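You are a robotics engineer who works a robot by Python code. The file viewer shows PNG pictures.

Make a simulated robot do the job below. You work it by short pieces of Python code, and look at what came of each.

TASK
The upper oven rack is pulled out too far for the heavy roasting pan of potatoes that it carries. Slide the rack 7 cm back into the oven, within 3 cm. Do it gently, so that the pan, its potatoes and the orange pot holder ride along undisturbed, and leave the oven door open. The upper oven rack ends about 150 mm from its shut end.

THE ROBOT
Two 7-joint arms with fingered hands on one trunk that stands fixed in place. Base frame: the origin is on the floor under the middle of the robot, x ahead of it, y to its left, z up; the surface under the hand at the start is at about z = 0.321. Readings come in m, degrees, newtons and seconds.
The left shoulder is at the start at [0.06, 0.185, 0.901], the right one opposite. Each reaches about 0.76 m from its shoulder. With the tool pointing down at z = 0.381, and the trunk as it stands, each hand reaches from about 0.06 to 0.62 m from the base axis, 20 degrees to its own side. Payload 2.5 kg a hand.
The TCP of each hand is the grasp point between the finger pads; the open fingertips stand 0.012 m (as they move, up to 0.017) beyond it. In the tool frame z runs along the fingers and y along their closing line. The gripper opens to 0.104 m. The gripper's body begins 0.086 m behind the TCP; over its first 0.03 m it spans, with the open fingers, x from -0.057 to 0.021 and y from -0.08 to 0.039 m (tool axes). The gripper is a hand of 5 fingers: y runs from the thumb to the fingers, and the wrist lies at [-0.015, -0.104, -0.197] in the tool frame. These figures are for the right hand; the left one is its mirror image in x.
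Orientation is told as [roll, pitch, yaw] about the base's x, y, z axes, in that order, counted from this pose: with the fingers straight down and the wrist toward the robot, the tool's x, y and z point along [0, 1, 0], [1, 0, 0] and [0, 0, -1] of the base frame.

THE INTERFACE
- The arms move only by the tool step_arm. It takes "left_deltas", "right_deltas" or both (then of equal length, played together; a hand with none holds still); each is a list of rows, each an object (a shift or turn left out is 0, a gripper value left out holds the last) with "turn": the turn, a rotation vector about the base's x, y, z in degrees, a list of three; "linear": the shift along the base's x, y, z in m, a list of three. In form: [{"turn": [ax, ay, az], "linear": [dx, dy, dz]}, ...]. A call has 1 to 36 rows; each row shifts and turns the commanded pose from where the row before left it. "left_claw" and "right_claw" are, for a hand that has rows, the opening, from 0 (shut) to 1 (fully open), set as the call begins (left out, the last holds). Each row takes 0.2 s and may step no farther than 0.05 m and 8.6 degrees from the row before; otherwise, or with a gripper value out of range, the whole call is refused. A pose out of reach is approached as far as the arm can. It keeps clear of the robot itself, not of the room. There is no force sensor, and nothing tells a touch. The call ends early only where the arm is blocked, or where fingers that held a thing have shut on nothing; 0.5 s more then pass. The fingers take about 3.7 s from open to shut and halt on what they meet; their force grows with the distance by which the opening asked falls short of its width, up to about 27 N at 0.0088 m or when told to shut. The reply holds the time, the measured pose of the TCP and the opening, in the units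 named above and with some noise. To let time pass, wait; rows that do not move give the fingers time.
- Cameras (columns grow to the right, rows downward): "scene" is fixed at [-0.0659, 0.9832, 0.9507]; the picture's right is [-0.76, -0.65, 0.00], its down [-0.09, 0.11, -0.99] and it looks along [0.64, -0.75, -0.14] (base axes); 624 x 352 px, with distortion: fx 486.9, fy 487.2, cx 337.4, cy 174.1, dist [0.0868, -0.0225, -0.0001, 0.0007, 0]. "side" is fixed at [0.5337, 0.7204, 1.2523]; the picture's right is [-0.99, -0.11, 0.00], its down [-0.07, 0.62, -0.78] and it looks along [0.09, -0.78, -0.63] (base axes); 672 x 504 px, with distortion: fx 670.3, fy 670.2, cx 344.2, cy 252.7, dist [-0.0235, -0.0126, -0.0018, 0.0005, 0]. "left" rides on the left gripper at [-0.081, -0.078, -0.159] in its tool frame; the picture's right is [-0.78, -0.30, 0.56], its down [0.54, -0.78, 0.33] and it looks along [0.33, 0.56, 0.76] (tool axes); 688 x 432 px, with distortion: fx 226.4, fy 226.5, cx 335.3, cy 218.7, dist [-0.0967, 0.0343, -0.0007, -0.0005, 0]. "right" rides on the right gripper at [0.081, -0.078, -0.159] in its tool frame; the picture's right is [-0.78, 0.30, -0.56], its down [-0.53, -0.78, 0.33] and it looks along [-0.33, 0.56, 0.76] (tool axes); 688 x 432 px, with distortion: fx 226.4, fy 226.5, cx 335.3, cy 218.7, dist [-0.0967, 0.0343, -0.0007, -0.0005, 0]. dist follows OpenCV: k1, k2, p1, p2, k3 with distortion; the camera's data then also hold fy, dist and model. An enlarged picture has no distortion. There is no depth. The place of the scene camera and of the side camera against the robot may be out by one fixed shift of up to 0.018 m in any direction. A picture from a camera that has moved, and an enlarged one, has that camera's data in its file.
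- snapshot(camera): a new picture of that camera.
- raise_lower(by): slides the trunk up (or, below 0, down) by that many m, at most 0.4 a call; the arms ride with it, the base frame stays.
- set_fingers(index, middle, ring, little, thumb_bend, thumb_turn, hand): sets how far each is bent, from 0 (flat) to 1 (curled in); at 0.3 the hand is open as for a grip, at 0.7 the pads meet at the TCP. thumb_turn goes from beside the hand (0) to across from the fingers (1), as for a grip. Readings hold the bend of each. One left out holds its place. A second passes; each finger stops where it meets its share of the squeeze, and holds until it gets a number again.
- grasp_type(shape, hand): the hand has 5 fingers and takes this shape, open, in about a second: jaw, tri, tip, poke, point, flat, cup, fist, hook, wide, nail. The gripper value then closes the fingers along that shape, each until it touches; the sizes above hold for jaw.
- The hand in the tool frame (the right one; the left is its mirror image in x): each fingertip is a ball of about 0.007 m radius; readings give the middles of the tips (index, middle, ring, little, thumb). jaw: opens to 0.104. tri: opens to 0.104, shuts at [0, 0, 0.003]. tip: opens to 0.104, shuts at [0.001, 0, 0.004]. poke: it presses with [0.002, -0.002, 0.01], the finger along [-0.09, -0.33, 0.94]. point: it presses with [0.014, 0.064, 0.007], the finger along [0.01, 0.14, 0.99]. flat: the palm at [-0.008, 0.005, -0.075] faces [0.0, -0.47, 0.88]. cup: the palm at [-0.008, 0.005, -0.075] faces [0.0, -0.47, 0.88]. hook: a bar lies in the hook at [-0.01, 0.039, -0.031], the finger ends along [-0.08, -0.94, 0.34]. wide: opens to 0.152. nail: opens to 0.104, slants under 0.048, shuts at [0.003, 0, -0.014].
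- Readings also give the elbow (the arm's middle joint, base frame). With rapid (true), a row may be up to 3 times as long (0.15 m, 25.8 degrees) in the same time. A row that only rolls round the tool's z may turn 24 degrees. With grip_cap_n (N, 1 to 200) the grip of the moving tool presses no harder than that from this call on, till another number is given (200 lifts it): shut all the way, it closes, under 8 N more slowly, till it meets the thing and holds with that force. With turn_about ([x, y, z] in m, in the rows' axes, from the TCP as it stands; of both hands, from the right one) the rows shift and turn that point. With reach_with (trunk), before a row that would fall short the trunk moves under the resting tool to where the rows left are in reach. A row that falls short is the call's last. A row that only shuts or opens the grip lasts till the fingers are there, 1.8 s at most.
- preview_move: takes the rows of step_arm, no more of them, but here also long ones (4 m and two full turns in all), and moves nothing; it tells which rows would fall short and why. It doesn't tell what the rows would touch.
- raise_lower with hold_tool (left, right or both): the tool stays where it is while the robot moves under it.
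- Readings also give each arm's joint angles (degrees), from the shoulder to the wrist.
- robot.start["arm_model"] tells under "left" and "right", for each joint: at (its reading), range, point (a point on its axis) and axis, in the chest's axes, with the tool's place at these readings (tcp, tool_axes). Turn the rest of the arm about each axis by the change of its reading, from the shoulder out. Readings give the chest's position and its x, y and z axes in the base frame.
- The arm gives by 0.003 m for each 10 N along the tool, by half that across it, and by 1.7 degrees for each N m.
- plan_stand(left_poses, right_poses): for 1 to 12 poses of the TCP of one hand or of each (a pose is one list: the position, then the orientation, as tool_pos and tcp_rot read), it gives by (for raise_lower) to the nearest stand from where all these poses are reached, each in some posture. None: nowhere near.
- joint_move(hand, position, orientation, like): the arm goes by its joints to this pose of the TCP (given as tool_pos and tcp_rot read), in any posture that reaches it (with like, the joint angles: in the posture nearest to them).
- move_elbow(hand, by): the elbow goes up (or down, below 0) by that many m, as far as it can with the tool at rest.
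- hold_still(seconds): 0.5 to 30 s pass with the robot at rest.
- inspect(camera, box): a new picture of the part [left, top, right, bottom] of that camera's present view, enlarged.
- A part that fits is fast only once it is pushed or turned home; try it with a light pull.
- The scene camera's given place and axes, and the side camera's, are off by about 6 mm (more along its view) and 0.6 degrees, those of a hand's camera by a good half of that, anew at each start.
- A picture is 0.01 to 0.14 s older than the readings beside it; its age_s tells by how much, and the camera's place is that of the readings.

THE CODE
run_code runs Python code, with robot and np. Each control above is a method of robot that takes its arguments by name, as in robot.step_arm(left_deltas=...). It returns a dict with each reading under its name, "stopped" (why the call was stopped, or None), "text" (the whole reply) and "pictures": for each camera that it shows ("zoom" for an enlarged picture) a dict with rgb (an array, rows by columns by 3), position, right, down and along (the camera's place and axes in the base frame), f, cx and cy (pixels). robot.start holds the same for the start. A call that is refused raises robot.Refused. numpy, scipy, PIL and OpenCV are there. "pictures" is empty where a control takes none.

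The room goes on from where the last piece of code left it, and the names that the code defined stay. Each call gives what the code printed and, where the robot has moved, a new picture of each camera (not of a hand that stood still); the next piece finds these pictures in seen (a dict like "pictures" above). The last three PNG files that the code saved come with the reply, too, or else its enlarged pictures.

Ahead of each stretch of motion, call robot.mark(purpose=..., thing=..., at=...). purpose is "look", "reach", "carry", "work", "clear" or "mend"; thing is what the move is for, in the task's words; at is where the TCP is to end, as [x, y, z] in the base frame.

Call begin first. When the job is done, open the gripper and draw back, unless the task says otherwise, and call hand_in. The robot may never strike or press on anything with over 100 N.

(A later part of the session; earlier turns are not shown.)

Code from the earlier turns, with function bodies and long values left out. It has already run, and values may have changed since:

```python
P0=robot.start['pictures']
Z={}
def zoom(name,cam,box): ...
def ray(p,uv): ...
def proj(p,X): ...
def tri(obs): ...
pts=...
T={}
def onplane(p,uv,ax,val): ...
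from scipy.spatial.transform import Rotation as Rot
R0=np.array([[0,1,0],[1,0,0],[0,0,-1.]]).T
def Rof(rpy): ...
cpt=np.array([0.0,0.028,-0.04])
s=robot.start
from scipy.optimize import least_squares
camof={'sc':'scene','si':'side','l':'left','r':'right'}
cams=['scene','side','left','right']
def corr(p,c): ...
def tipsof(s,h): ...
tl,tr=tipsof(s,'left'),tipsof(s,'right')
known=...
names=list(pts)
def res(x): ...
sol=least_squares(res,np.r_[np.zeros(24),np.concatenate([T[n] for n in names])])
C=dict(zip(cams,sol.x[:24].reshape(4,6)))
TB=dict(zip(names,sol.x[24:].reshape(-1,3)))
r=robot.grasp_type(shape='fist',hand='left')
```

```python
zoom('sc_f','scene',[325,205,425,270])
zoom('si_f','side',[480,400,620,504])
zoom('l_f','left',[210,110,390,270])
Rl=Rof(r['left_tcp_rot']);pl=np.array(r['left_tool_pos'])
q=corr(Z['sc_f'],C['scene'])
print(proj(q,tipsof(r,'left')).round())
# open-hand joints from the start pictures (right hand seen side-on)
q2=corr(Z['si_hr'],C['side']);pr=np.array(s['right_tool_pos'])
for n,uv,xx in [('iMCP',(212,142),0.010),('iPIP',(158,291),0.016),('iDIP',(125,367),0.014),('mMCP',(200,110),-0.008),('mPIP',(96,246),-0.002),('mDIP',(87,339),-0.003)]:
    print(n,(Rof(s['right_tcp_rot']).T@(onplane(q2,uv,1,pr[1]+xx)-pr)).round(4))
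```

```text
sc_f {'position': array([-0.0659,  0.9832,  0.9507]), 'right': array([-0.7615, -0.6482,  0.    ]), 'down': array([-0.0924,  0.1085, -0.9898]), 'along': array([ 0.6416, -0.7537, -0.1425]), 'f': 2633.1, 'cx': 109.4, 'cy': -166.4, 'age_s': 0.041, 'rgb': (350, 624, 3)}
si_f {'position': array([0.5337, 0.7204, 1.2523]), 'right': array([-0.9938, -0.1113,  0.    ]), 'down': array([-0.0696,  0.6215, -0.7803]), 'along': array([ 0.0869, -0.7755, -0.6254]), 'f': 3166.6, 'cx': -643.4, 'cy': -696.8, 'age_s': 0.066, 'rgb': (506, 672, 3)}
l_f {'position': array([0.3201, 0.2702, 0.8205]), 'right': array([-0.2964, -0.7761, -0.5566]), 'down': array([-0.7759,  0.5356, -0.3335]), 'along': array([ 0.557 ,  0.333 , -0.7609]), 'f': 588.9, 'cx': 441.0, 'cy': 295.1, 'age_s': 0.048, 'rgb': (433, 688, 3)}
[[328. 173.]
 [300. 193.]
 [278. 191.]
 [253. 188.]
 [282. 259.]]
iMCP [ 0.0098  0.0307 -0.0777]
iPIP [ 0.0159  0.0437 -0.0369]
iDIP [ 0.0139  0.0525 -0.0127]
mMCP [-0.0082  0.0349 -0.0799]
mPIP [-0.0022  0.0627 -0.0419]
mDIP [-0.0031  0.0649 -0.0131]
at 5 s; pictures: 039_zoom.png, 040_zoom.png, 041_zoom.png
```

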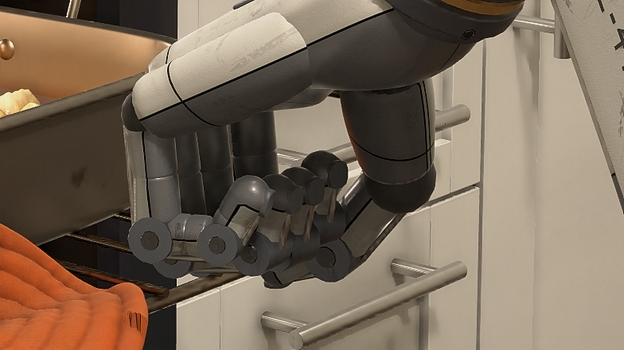

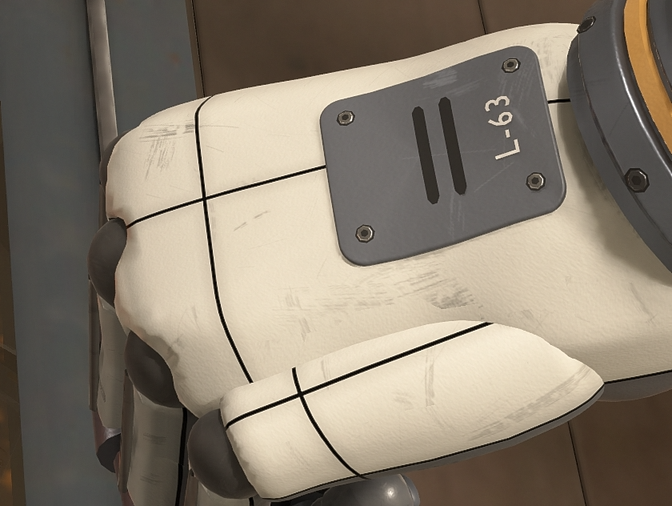

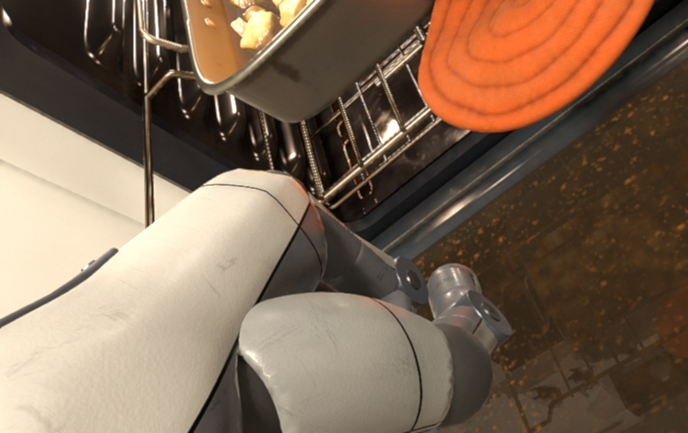

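```python
def tool(p,uv,xx): return (Rl.T@(onplane(p,uv,1,pl[1]+xx)-pl)).round(4)
ql=corr(Z['l_f'],C['left']);qs=corr(Z['si_f'],C['side'])
print('lPIP',tool(q,(149,241),0.05),'lMCP',Rl.T@(tri([(q,(142,113)),(qs,(228,452))])[0]-pl),'rPIP',tool(q,(172,258),0.034))
print('iPIP',tool(ql,(413,283),-0.016),'iMCP',tool(ql,(298,205),-0.010))
for n,uv,zz in [('mMCP',(130,262),-0.079),('iMCP',(140,170),-0.078),('rMCP',(165,365),-0.079),('mPIP',(125,440),-0.032)]:
    print(n,(Rl.T@(onplane(qs,uv,2,pl[2]-zz)-pl)).round(4))
cpt=np.array([0.008,0.037,-0.055])
for pit in (0,-6,-10,-15):
  for yaw in (0,6,12,18):
    R=Rof([0,pit,yaw])
    ps=[list(np.array([x,0.405,0.573])-R@cpt)+[0,pit,yaw] for x in (0.58,0.697)]
    w=np.array(ps[1][:3])+R@np.array([0.015,-0.104,-0.197])
    rv=Rot.from_matrix(R@Rl.T).as_rotvec(degrees=True)
    pv=robot.preview_move(left_deltas=[{'linear':(np.array(ps[0][:3])-pl).tolist(),'turn':rv.tolist()},{'linear':[0.117,0,0]}])
    print(pit,yaw,np.round(ps[1][:3],3),w.round(3),round(np.linalg.norm(w-[0.06,0.185,0.702]),3),pv['text'].replace('\n',' | '))
```

```text
lPIP [ 0.0499  0.019  -0.0438] lMCP [ 0.04915628  0.022      -0.08238592] rPIP [ 0.0339  0.0231 -0.0338]
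iPIP [-0.0161  0.0269 -0.0304] iMCP [-0.0101  0.0415 -0.068 ]
mMCP [ 0.0093  0.0348 -0.079 ]
iMCP [-0.0122  0.031  -0.078 ]
rMCP [ 0.0304  0.0303 -0.0791]
mPIP [ 0.0161  0.0293 -0.032 ]
0 0 [0.66  0.397 0.518] [0.556 0.412 0.715] 0.546 left hand would fall short: row 2 (row 2: the arm is stretched; short by 0.015 m and 0.0 degrees; no clear posture reaches the last pose from here; it does with the tool turned by [21.0, -21.0, 0.0] degrees about the base axes; with reach_with the robot looks for a place from which the rows are in reach) | left fingertips at the last pose, as now bent (base frame): [[0.656, 0.391, 0.575], [0.654, 0.407, 0.573], [0.651, 0.422, 0.577], [0.65, 0.435, 0.581], [0.682, 0.377, 0.538]]
0 6 [0.661 0.393 0.518] [0.556 0.397 0.715] 0.54 left hand would fall short: row 2 (row 2: the arm is stretched; short by 0.009 m and 0.0 degrees; no clear posture reaches the last pose from here; it does with the tool turned by [2.0, -15.0, 0.0] degrees about the base axes; with reach_with the robot looks for a place from which the rows are in reach) | left fingertips at the last pose, as now bent (base frame): [[0.657, 0.387, 0.575], [0.654, 0.403, 0.573], [0.649, 0.417, 0.577], [0.647, 0.43, 0.581], [0.685, 0.376, 0.538]]
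0 12 [0.662 0.389 0.518] [0.558 0.383 0.715] 0.536 left hand would fall short: row 2 (row 2: the arm is stretched; short by 0.004 m and 0.0 degrees; no clear posture reaches the last pose from here; it does with the tool turned by [3.0, -15.0, 0.0] degrees about the base axes; with reach_with the robot looks for a place from which the rows are in reach) | left fingertips at the last pose, as now bent (base frame): [[0.659, 0.383, 0.575], [0.654, 0.398, 0.573], [0.648, 0.412, 0.577], [0.644, 0.425, 0.581], [0.689, 0.375, 0.538]]
0 18 [0.664 0.386 0.518] [0.561 0.368 0.715] 0.533 every row is in reach | left fingertips at the last pose, as now bent (base frame): [[0.662, 0.379, 0.575], [0.655, 0.394, 0.573], [0.648, 0.407, 0.577], [0.643, 0.419, 0.581], [0.692, 0.374, 0.538]]
-6 0 [0.666 0.397 0.514] [0.542 0.412 0.699] 0.533 every row is in reach | left fingertips at the last pose, as now bent (base frame): [[0.656, 0.391, 0.57], [0.654, 0.407, 0.568], [0.65, 0.422, 0.572], [0.649, 0.435, 0.576], [0.686, 0.377, 0.536]]
-6 6 [0.667 0.394 0.514] [0.542 0.396 0.699] 0.526 every row is in reach | left fingertips at the last pose, as now bent (base frame): [[0.657, 0.387, 0.57], [0.654, 0.403, 0.568], [0.649, 0.417, 0.572], [0.646, 0.43, 0.576], [0.689, 0.376, 0.536]]
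-6 12 [0.668 0.391 0.514] [0.544 0.38  0.699] 0.522 every row is in reach | left fingertips at the last pose, as now bent (base frame): [[0.659, 0.383, 0.57], [0.654, 0.398, 0.568], [0.648, 0.412, 0.572], [0.644, 0.424, 0.576], [0.692, 0.375, 0.536]]
-6 18 [0.67  0.388 0.514] [0.547 0.364 0.699] 0.519 every row is in reach | left fingertips at the last pose, as now bent (base frame): [[0.662, 0.379, 0.57], [0.655, 0.394, 0.568], [0.647, 0.407, 0.572], [0.642, 0.419, 0.576], [0.695, 0.375, 0.536]]
-10 0 [0.67  0.397 0.512] [0.533 0.412 0.688] 0.525 every row is in reach | left fingertips at the last pose, as now bent (base frame): [[0.656, 0.391, 0.568], [0.654, 0.407, 0.565], [0.651, 0.422, 0.569], [0.649, 0.435, 0.572], [0.689, 0.377, 0.536]]
-10 6 [0.671 0.394 0.512] [0.534 0.395 0.688] 0.518 every row is in reach | left fingertips at the last pose, as now bent (base frame): [[0.657, 0.387, 0.568], [0.654, 0.403, 0.565], [0.649, 0.417, 0.569], [0.646, 0.43, 0.572], [0.692, 0.376, 0.536]]
-10 12 [0.672 0.392 0.512] [0.536 0.378 0.688] 0.513 every row is in reach | left fingertips at the last pose, as now bent (base frame): [[0.66, 0.383, 0.568], [0.655, 0.398, 0.565], [0.648, 0.412, 0.569], [0.644, 0.424, 0.572], [0.695, 0.376, 0.536]]
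-10 18 [0.674 0.389 0.512] [0.539 0.361 0.688] 0.511 every row is in reach | left fingertips at the last pose, as now bent (base frame): [[0.662, 0.379, 0.568], [0.656, 0.394, 0.565], [0.648, 0.407, 0.569], [0.642, 0.419, 0.572], [0.698, 0.376, 0.536]]
-15 0 [0.675 0.397 0.51 ] [0.524 0.412 0.674] 0.517 every row is in reach | left fingertips at the last pose, as now bent (base frame): [[0.656, 0.391, 0.564], [0.655, 0.407, 0.562], [0.651, 0.422, 0.565], [0.649, 0.435, 0.568], [0.692, 0.377, 0.535]]
-15 6 [0.676 0.395 0.51 ] [0.524 0.394 0.674] 0.51 every row is in reach | left fingertips at the last pose, as now bent (base frame): [[0.658, 0.387, 0.564], [0.655, 0.403, 0.562], [0.65, 0.417, 0.565], [0.646, 0.43, 0.568], [0.695, 0.377, 0.535]]
-15 12 [0.678 0.393 0.51 ] [0.526 0.376 0.674] 0.505 every row is in reach | left fingertips at the last pose, as now bent (base frame): [[0.66, 0.383, 0.564], [0.656, 0.398, 0.562], [0.649, 0.412, 0.565], [0.644, 0.424, 0.568], [0.698, 0.377, 0.535]]
-15 18 [0.679 0.391 0.51 ] [0.53  0.358 0.674] 0.502 every row is in reach | left fingertips at the last pose, as now bent (base frame): [[0.663, 0.379, 0.564], [0.656, 0.394, 0.562], [0.648, 0.407, 0.565], [0.642, 0.419, 0.568], [0.701, 0.377, 0.535]]
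at 5 s; pictures: scene, side
```

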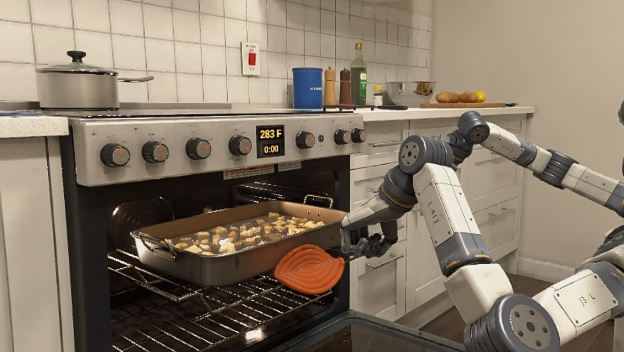

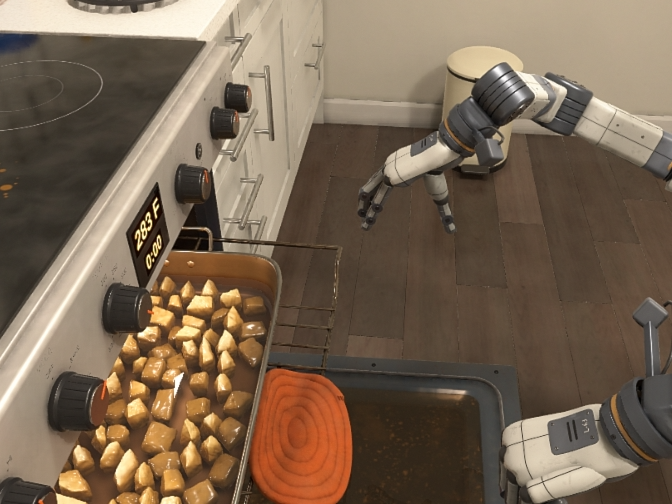

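```python
cpt=np.array([0.008,0.039,-0.055])
Rg=Rof([0,-11,5]);pre=np.array([0.602,0.407,0.573])-Rg@cpt
N=14;t=np.linspace(0,1,N+1);u=3*t**2-2*t**3
ctrl=np.array([0.47,pre[1],pre[2]])
Pp=((1-u)**2)[:,None]*pl+(2*u*(1-u))[:,None]*ctrl+(u**2)[:,None]*pre
rv=Rot.from_matrix(Rg@Rl.T).as_rotvec(degrees=True)
rows=[{'linear':d.tolist(),'turn':(rv*du).tolist()} for d,du in zip(np.diff(Pp,axis=0),np.diff(u))]
pv=robot.preview_move(left_deltas=rows+[{'linear':[0.098,0,0]}]);print(pre,pv['text'])
if 'every row is in reach' in pv['text']:
    robot.mark(purpose='reach',thing='upper oven rack',at=pre.round(3).tolist())
    r=robot.step_arm(left_deltas=rows);print(r['text'])
    zoom('sc_p','scene',[170,240,350,345])
    zoom('l_p','left',[200,90,440,290])
    zoom('si_p','side',[250,225,380,400])
```

```text
[0.57501403 0.39660847 0.51156895] every row is in reach
left fingertips at the last pose, as now bent (base frame): [[0.658, 0.389, 0.567], [0.656, 0.405, 0.564], [0.651, 0.42, 0.568], [0.648, 0.433, 0.571], [0.693, 0.378, 0.535]]
time: 7.7
left_tool_pos: [0.5755, 0.3956, 0.5117]
left_tcp_rot: [0.1, -11.0, 5.0]
left_opening: 0.0
left_shape: fist
left_bend: [1.0, 1.0, 1.0, 1.0, 0.86, 0.84]
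left_fingertips: [[-0.0063, -0.0047, -0.0577], [0.0096, -0.0078, -0.0578], [0.0251, -0.0091, -0.063], [0.0371, -0.0091, -0.0661], [-0.0198, 0.0184, -0.02]]
left_joint angles: [44.4, 53.0, -19.2, 80.0, 49.7, -65.6, 8.5]
left_elbow: [0.1876, 0.3964, 0.5941]
right_tool_pos: [0.5295, -0.051, 0.6836]
right_tcp_rot: [-0.1, 0.0, 0.1]
right_opening: 0.1036
right_shape: jaw
right_bend: [0.3, 0.3, 0.3, 0.3, 0.3, 0.97]
right_fingertips: [[0.0059, 0.0581, 0.0031], [-0.0111, 0.0589, 0.0037], [-0.0292, 0.0597, 0.0002], [-0.0431, 0.0568, -0.0191], [0.0001, -0.0592, 0.0021]]
right_joint angles: [105.2, 22.8, -73.6, 83.1, -110.9, 94.7, -123.5]
right_elbow: [0.306, -0.2734, 0.772]
left joints allow a turn about the tool's z of: [60.0, -110.0]
trunk travel left (down, up): [-0.096, 0.844]
chest position: [-0.0001, -0.0008, 0.7003]
chest axes: [[1.0, 0.0, 0.0], [0.0, 1.0, 0.0], [0.0, 0.0, 1.0]]
sc_p {'position': array([-0.0659,  0.9832,  0.9507]), 'right': array([-0.7615, -0.6482,  0.    ]), 'down': array([-0.0924,  0.1085, -0.9898]), 'along': array([ 0.6416, -0.7537, -0.1425]), 'f': 1641.4, 'cx': 570.0, 'cy': -219.9, 'age_s': 0.088, 'rgb': (350, 624, 3)}
l_p {'position': array([0.4769, 0.305 , 0.6513]), 'right': array([-0.1165, -0.7884, -0.604 ]), 'down': array([-0.7452,  0.4714, -0.4716]), 'along': array([ 0.6565,  0.3951, -0.6425]), 'f': 467.5, 'cx': 377.9, 'cy': 279.8, 'age_s': 0.029, 'rgb': (433, 688, 3)}
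si_p {'position': array([0.5337, 0.7204, 1.2523]), 'right': array([-0.9938, -0.1113,  0.    ]), 'down': array([-0.0696,  0.6215, -0.7803]), 'along': array([ 0.0869, -0.7755, -0.6254]), 'f': 1931.8, 'cx': 420.4, 'cy': 79.7, 'age_s': 0.047, 'rgb': (506, 672, 3)}
at 8 s; pictures: scene, left, side, 061_zoom.png, 062_zoom.png, 063_zoom.png
```

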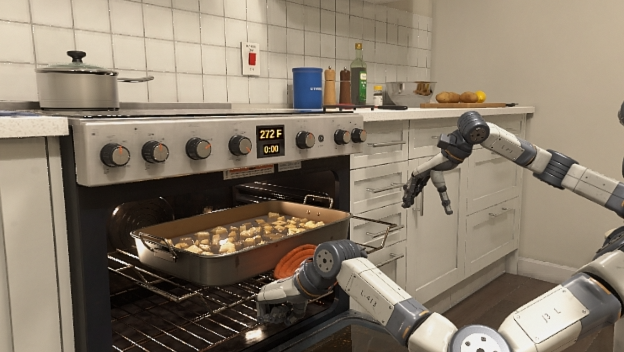

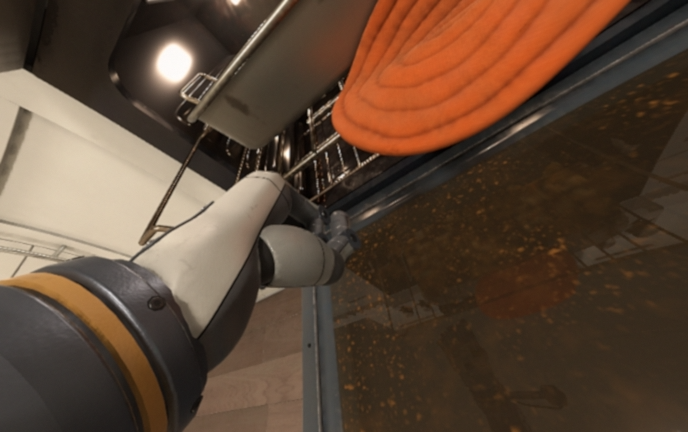

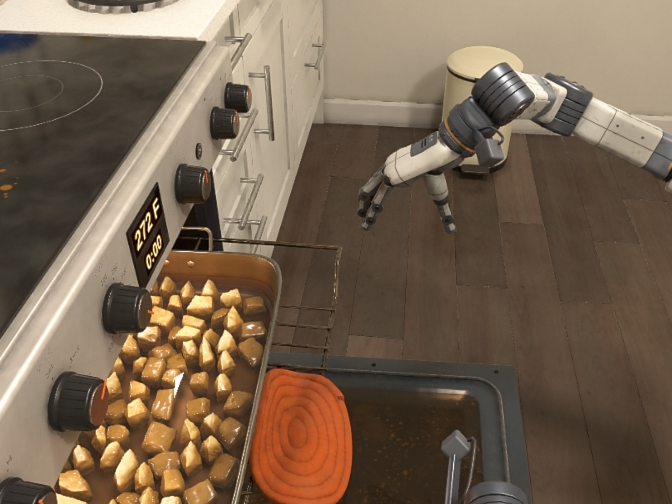

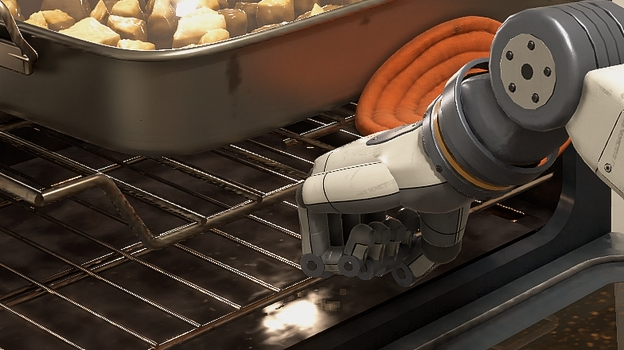

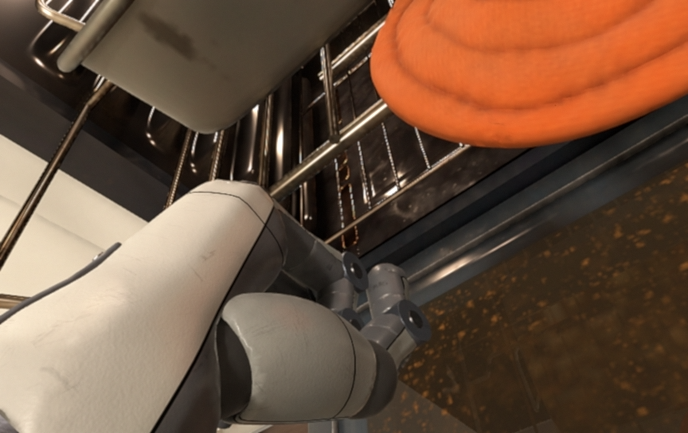

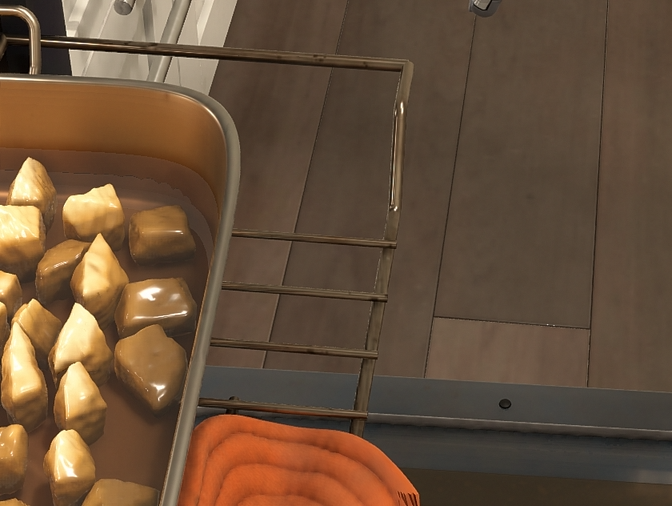

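```python
ql=corr(Z['l_p'],C['left']);q=corr(Z['sc_p'],C['scene'])
print(proj(ql,TB['Lw4']),tri([(ql,(335,142)),(corr(Z['l_l'],C['left']),(480,180)),(corr(Z['sc_l'],C['scene']),(560,110))]))
print(onplane(ql,(300,174),0,0.627))
print(proj(q,tipsof(r,'left')).round())
for x in (0.75,0.8,0.85,0.9): print(x,onplane(ql,(410,185),0,x),onplane(q,(220,322),0,x))
```

```text
[[331.47146225 143.16915899]] (array([0.6266, 0.3617, 0.577 ]), [0.0006, 0.0006, 0.0004])
[0.627  0.3802 0.5752]
[[408. 220.]
 [393. 232.]
 [376. 235.]
 [362. 237.]
 [384. 254.]]
0.75 [0.75   0.39   0.4521] [0.75   0.3734 0.4398]
0.8 [0.8    0.4055 0.4155] [0.8    0.3358 0.4088]
0.85 [0.85   0.4209 0.3789] [0.85   0.2981 0.3777]
0.9 [0.9    0.4364 0.3423] [0.9    0.2605 0.3467]
at 8 s; pictures: none, as the robot has not moved
```

```python
v=np.array([1.5,3,3.5,3.5,3.5,3.5,3.5,3.5,4,4.5]+[5]*10+[4,3,2,1.]);v=v/v.sum()*0.094
p=np.array(r['left_tool_pos'])
robot.mark(purpose='work',thing='upper oven rack',at=(p+[0.094,0,0]).round(3).tolist())
r=robot.step_arm(left_deltas=[{'linear':[float(d),0,0]} for d in v]);print(r['text'])
zoom('sc_e','scene',[90,170,420,352])
zoom('l_e','left',[200,90,440,290])
zoom('si_e','side',[160,210,480,504])
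```

```text
time: 12.7
left_tool_pos: [0.6688, 0.3986, 0.5116]
left_tcp_rot: [0.2, -12.1, 5.2]
left_opening: 0.0
left_shape: fist
left_bend: [1.0, 1.0, 1.0, 1.0, 0.86, 0.84]
left_fingertips: [[-0.0063, -0.0047, -0.0577], [0.0094, -0.0066, -0.0575], [0.0251, -0.0091, -0.063], [0.0371, -0.0091, -0.0661], [-0.0198, 0.0184, -0.02]]
left_joint angles: [68.4, 34.7, -26.2, 39.6, 44.5, -55.1, -8.7]
left_elbow: [0.2771, 0.3333, 0.6338]
right_tool_pos: [0.5292, -0.051, 0.6839]
right_tcp_rot: [-0.1, 0.0, 0.1]
right_opening: 0.1036
right_shape: jaw
right_bend: [0.3, 0.3, 0.3, 0.3, 0.3, 0.97]
right_fingertips: [[0.0059, 0.0581, 0.0031], [-0.0111, 0.0589, 0.0037], [-0.0292, 0.0597, 0.0002], [-0.0431, 0.0568, -0.0191], [0.0001, -0.0592, 0.0021]]
right_joint angles: [105.2, 22.9, -73.6, 83.1, -110.9, 94.7, -123.5]
right_elbow: [0.306, -0.2734, 0.772]
left joints allow a turn about the tool's z of: [10.0, -60.0]
trunk travel left (down, up): [-0.096, 0.844]
chest position: [-0.0003, -0.0008, 0.7003]
chest axes: [[1.0, 0.0, 0.0006], [0.0, 1.0, 0.0001], [-0.0006, -0.0001, 1.0]]
sc_e {'position': array([-0.0659,  0.9832,  0.9507]), 'right': array([-0.7615, -0.6482,  0.    ]), 'down': array([-0.0924,  0.1085, -0.9898]), 'along': array([ 0.6416, -0.7537, -0.1425]), 'f': 934.5, 'cx': 465.8, 'cy': 10.5, 'age_s': 0.041, 'rgb': (350, 624, 3)}
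l_e {'position': array([0.5688, 0.305 , 0.6475]), 'right': array([-0.1014, -0.784 , -0.6124]), 'down': array([-0.7348,  0.474 , -0.4852]), 'along': array([ 0.6707,  0.4008, -0.6241]), 'f': 467.5, 'cx': 377.9, 'cy': 279.8, 'age_s': 0.049, 'rgb': (433, 688, 3)}
si_e {'position': array([0.5337, 0.7204, 1.2523]), 'right': array([-0.9938, -0.1113,  0.    ]), 'down': array([-0.0696,  0.6215, -0.7803]), 'along': array([ 0.0869, -0.7755, -0.6254]), 'f': 1144.2, 'cx': 377.8, 'cy': 72.8, 'age_s': 0.067, 'rgb': (506, 672, 3)}
at 13 s; pictures: scene, left, side, 066_zoom.png, 067_zoom.png, 068_zoom.png
```

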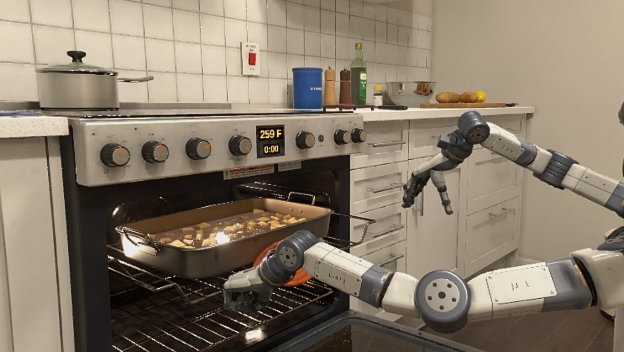

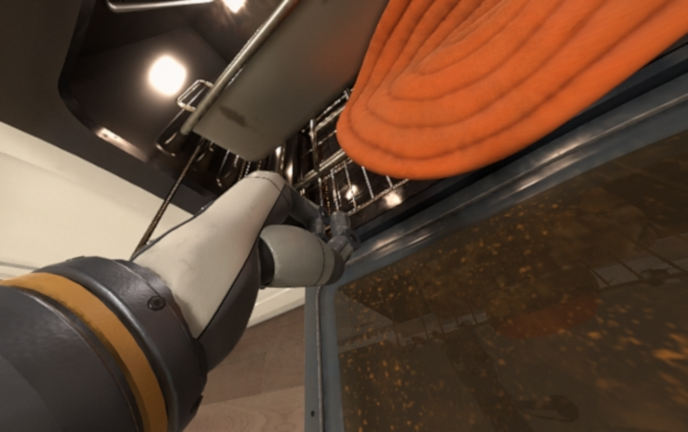

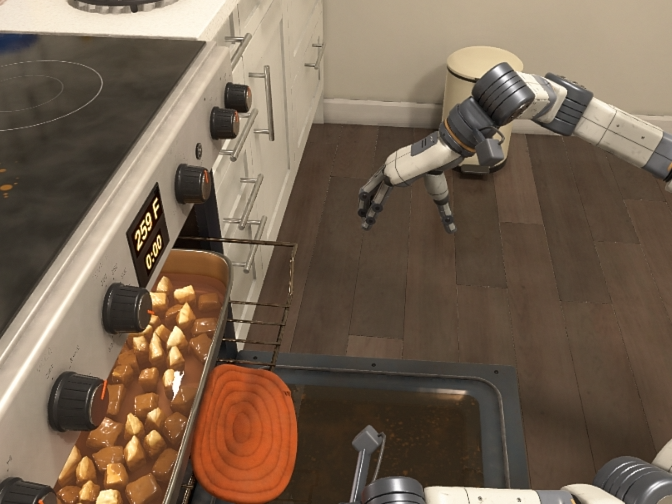

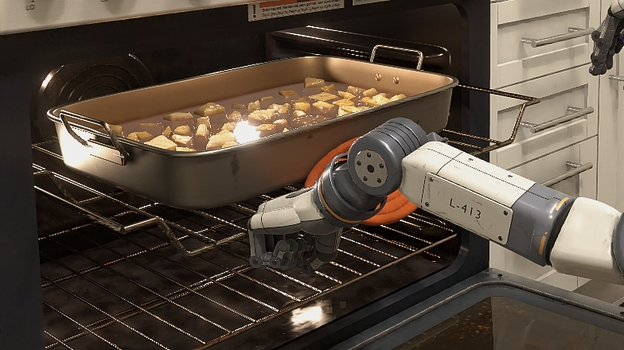

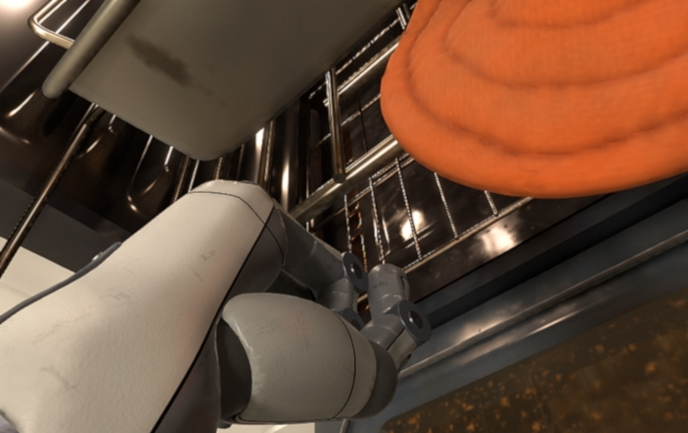

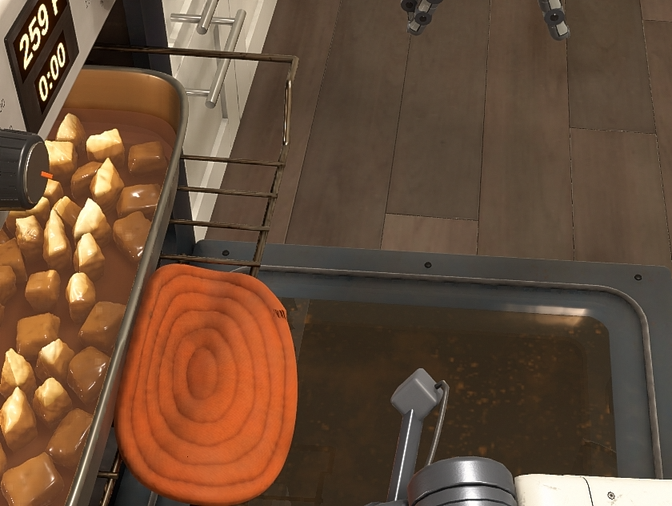

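```python
a=corr(Z['b'],C['side']);b=corr(Z['si_e'],C['side'])
for n,u0,u1,z in [('corner',(371,64),(295,59),0.6165),('wire4',(343,271),(256,264),0.575),('holder tag',(371,322),(281,313),0.6),('holder centre',(298,380),(204,371),0.59),('pan rim',(269,110),(186,104),0.66),('potato',(184,150),(104,144),0.61)]:
    print(n,onplane(b,u1,2,z)-onplane(a,u0,2,z))
print('left corner',onplane(corr(Z['sc_e'],C['scene']),(124,229),1,0.5684)-onplane(corr(Z['a'],C['scene']),(164,248),1,0.5684))
```

```text
corner [ 0.0682 -0.0002  0.    ]
wire4 [0.068 0.    0.   ]
holder tag [ 0.0648 -0.0013  0.    ]
holder centre [ 0.0657 -0.0006  0.    ]
pan rim [ 0.0666 -0.0005  0.    ]
potato [ 0.0673 -0.0003  0.    ]
left corner [0.0649 0.     0.0003]
at 13 s; pictures: none, as the robot has not moved
```

```python
p=np.array(r['left_tool_pos']);end=p+[-0.18,0,0.06];ctrl=p+[-0.11,0,0]
N=12;t=np.linspace(0,1,N+1);u=3*t**2-2*t**3
Pp=((1-u)**2)[:,None]*p+(2*u*(1-u))[:,None]*ctrl+(u**2)[:,None]*end
robot.mark(purpose='clear',thing='upper oven rack',at=end.round(3).tolist())
r=robot.step_arm(left_deltas=[{'linear':d.tolist()} for d in np.diff(Pp,axis=0)]);print(r['stopped'],r['left_tool_pos'])
if not r['stopped']:
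    r=robot.grasp_type(shape='jaw',hand='left');print(r['text'])
zoom('sc_z','scene',[90,170,420,352])
zoom('si_z','side',[160,210,480,504])
```

```text
None [0.4915, 0.3962, 0.5721]
time: 16.6
left_tool_pos: [0.4915, 0.3962, 0.572]
left_tcp_rot: [0.2, -11.0, 5.1]
left_opening: 0.0985
left_shape: jaw
left_bend: [0.33, 0.32, 0.33, 0.39, 0.32, 0.97]
left_fingertips: [[-0.0063, 0.0532, 0.0045], [0.0107, 0.0564, 0.005], [0.0276, 0.0558, 0.0014], [0.0439, 0.0491, -0.0153], [-0.0007, -0.0565, 0.0035]]
left_joint angles: [28.5, 70.8, -4.8, 102.2, 61.7, -71.7, 18.4]
left_elbow: [0.1215, 0.4386, 0.6294]
right_tool_pos: [0.5295, -0.051, 0.6836]
right_tcp_rot: [-0.1, 0.0, 0.1]
right_opening: 0.1036
right_shape: jaw
right_bend: [0.3, 0.3, 0.3, 0.3, 0.3, 0.97]
right_fingertips: [[0.0059, 0.0581, 0.0031], [-0.0111, 0.0589, 0.0037], [-0.0292, 0.0597, 0.0002], [-0.0431, 0.0568, -0.0191], [0.0001, -0.0592, 0.0021]]
right_joint angles: [105.2, 22.8, -73.6, 83.1, -110.9, 94.7, -123.5]
right_elbow: [0.306, -0.2734, 0.772]
trunk travel left (down, up): [-0.096, 0.844]
chest position: [-0.0001, -0.0008, 0.7002]
chest axes: [[1.0, 0.0, 0.0], [0.0, 1.0, 0.0], [0.0, 0.0, 1.0]]
sc_z {'position': array([-0.0659,  0.9832,  0.9507]), 'right': array([-0.7615, -0.6482,  0.    ]), 'down': array([-0.0924,  0.1085, -0.9898]), 'along': array([ 0.6416, -0.7537, -0.1425]), 'f': 934.5, 'cx': 465.8, 'cy': 10.5, 'age_s': 0.058, 'rgb': (350, 624, 3)}
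si_z {'position': array([0.5337, 0.7204, 1.2523]), 'right': array([-0.9938, -0.1113,  0.    ]), 'down': array([-0.0696,  0.6215, -0.7803]), 'along': array([ 0.0869, -0.7755, -0.6254]), 'f': 1144.2, 'cx': 377.8, 'cy': 72.8, 'age_s': 0.084, 'rgb': (506, 672, 3)}
at 17 s; pictures: scene, left, side, 072_zoom.png, 073_zoom.png
```

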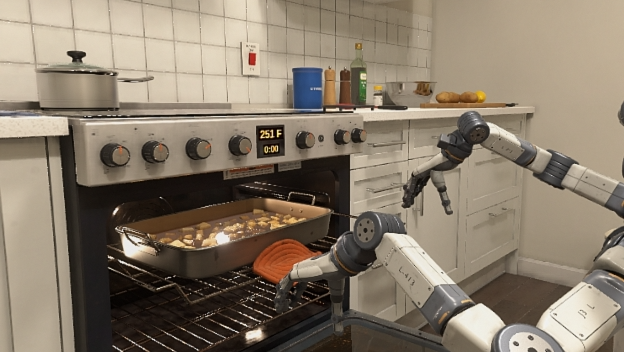

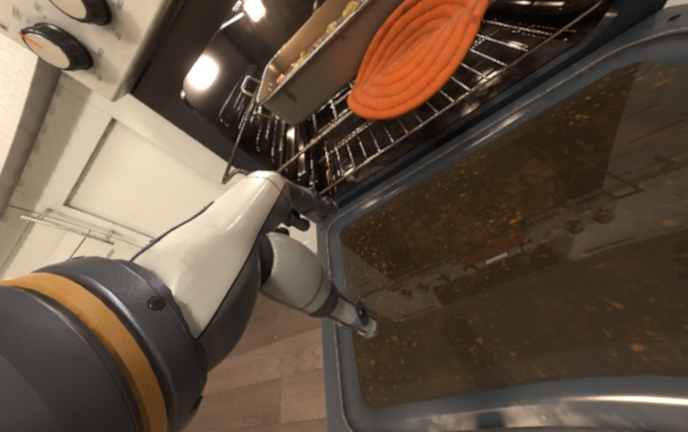

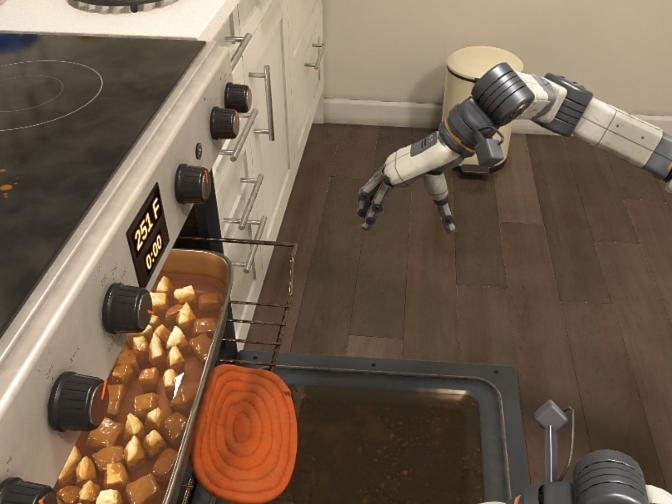

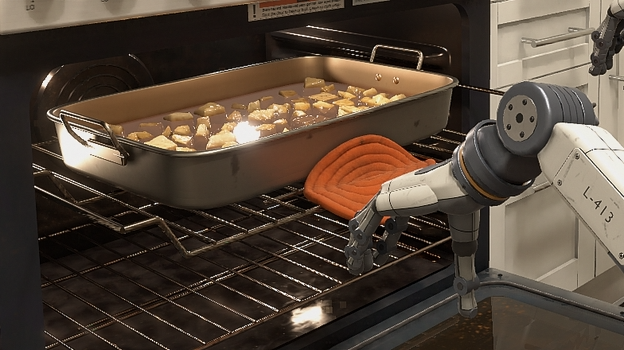

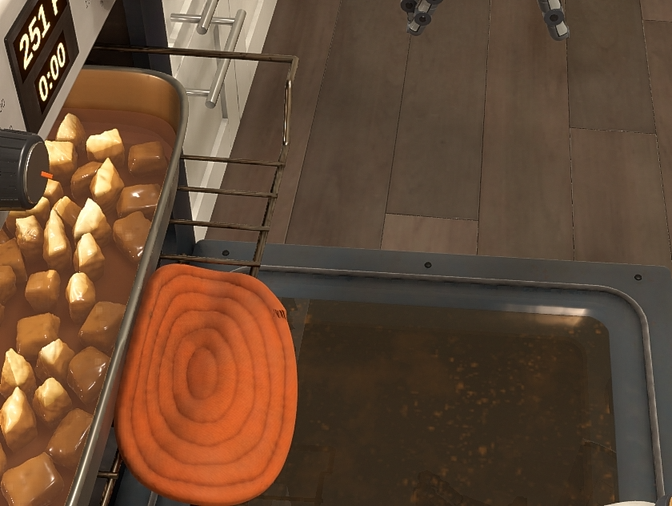

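Request:
hand_in()

```text
Handed in.
```

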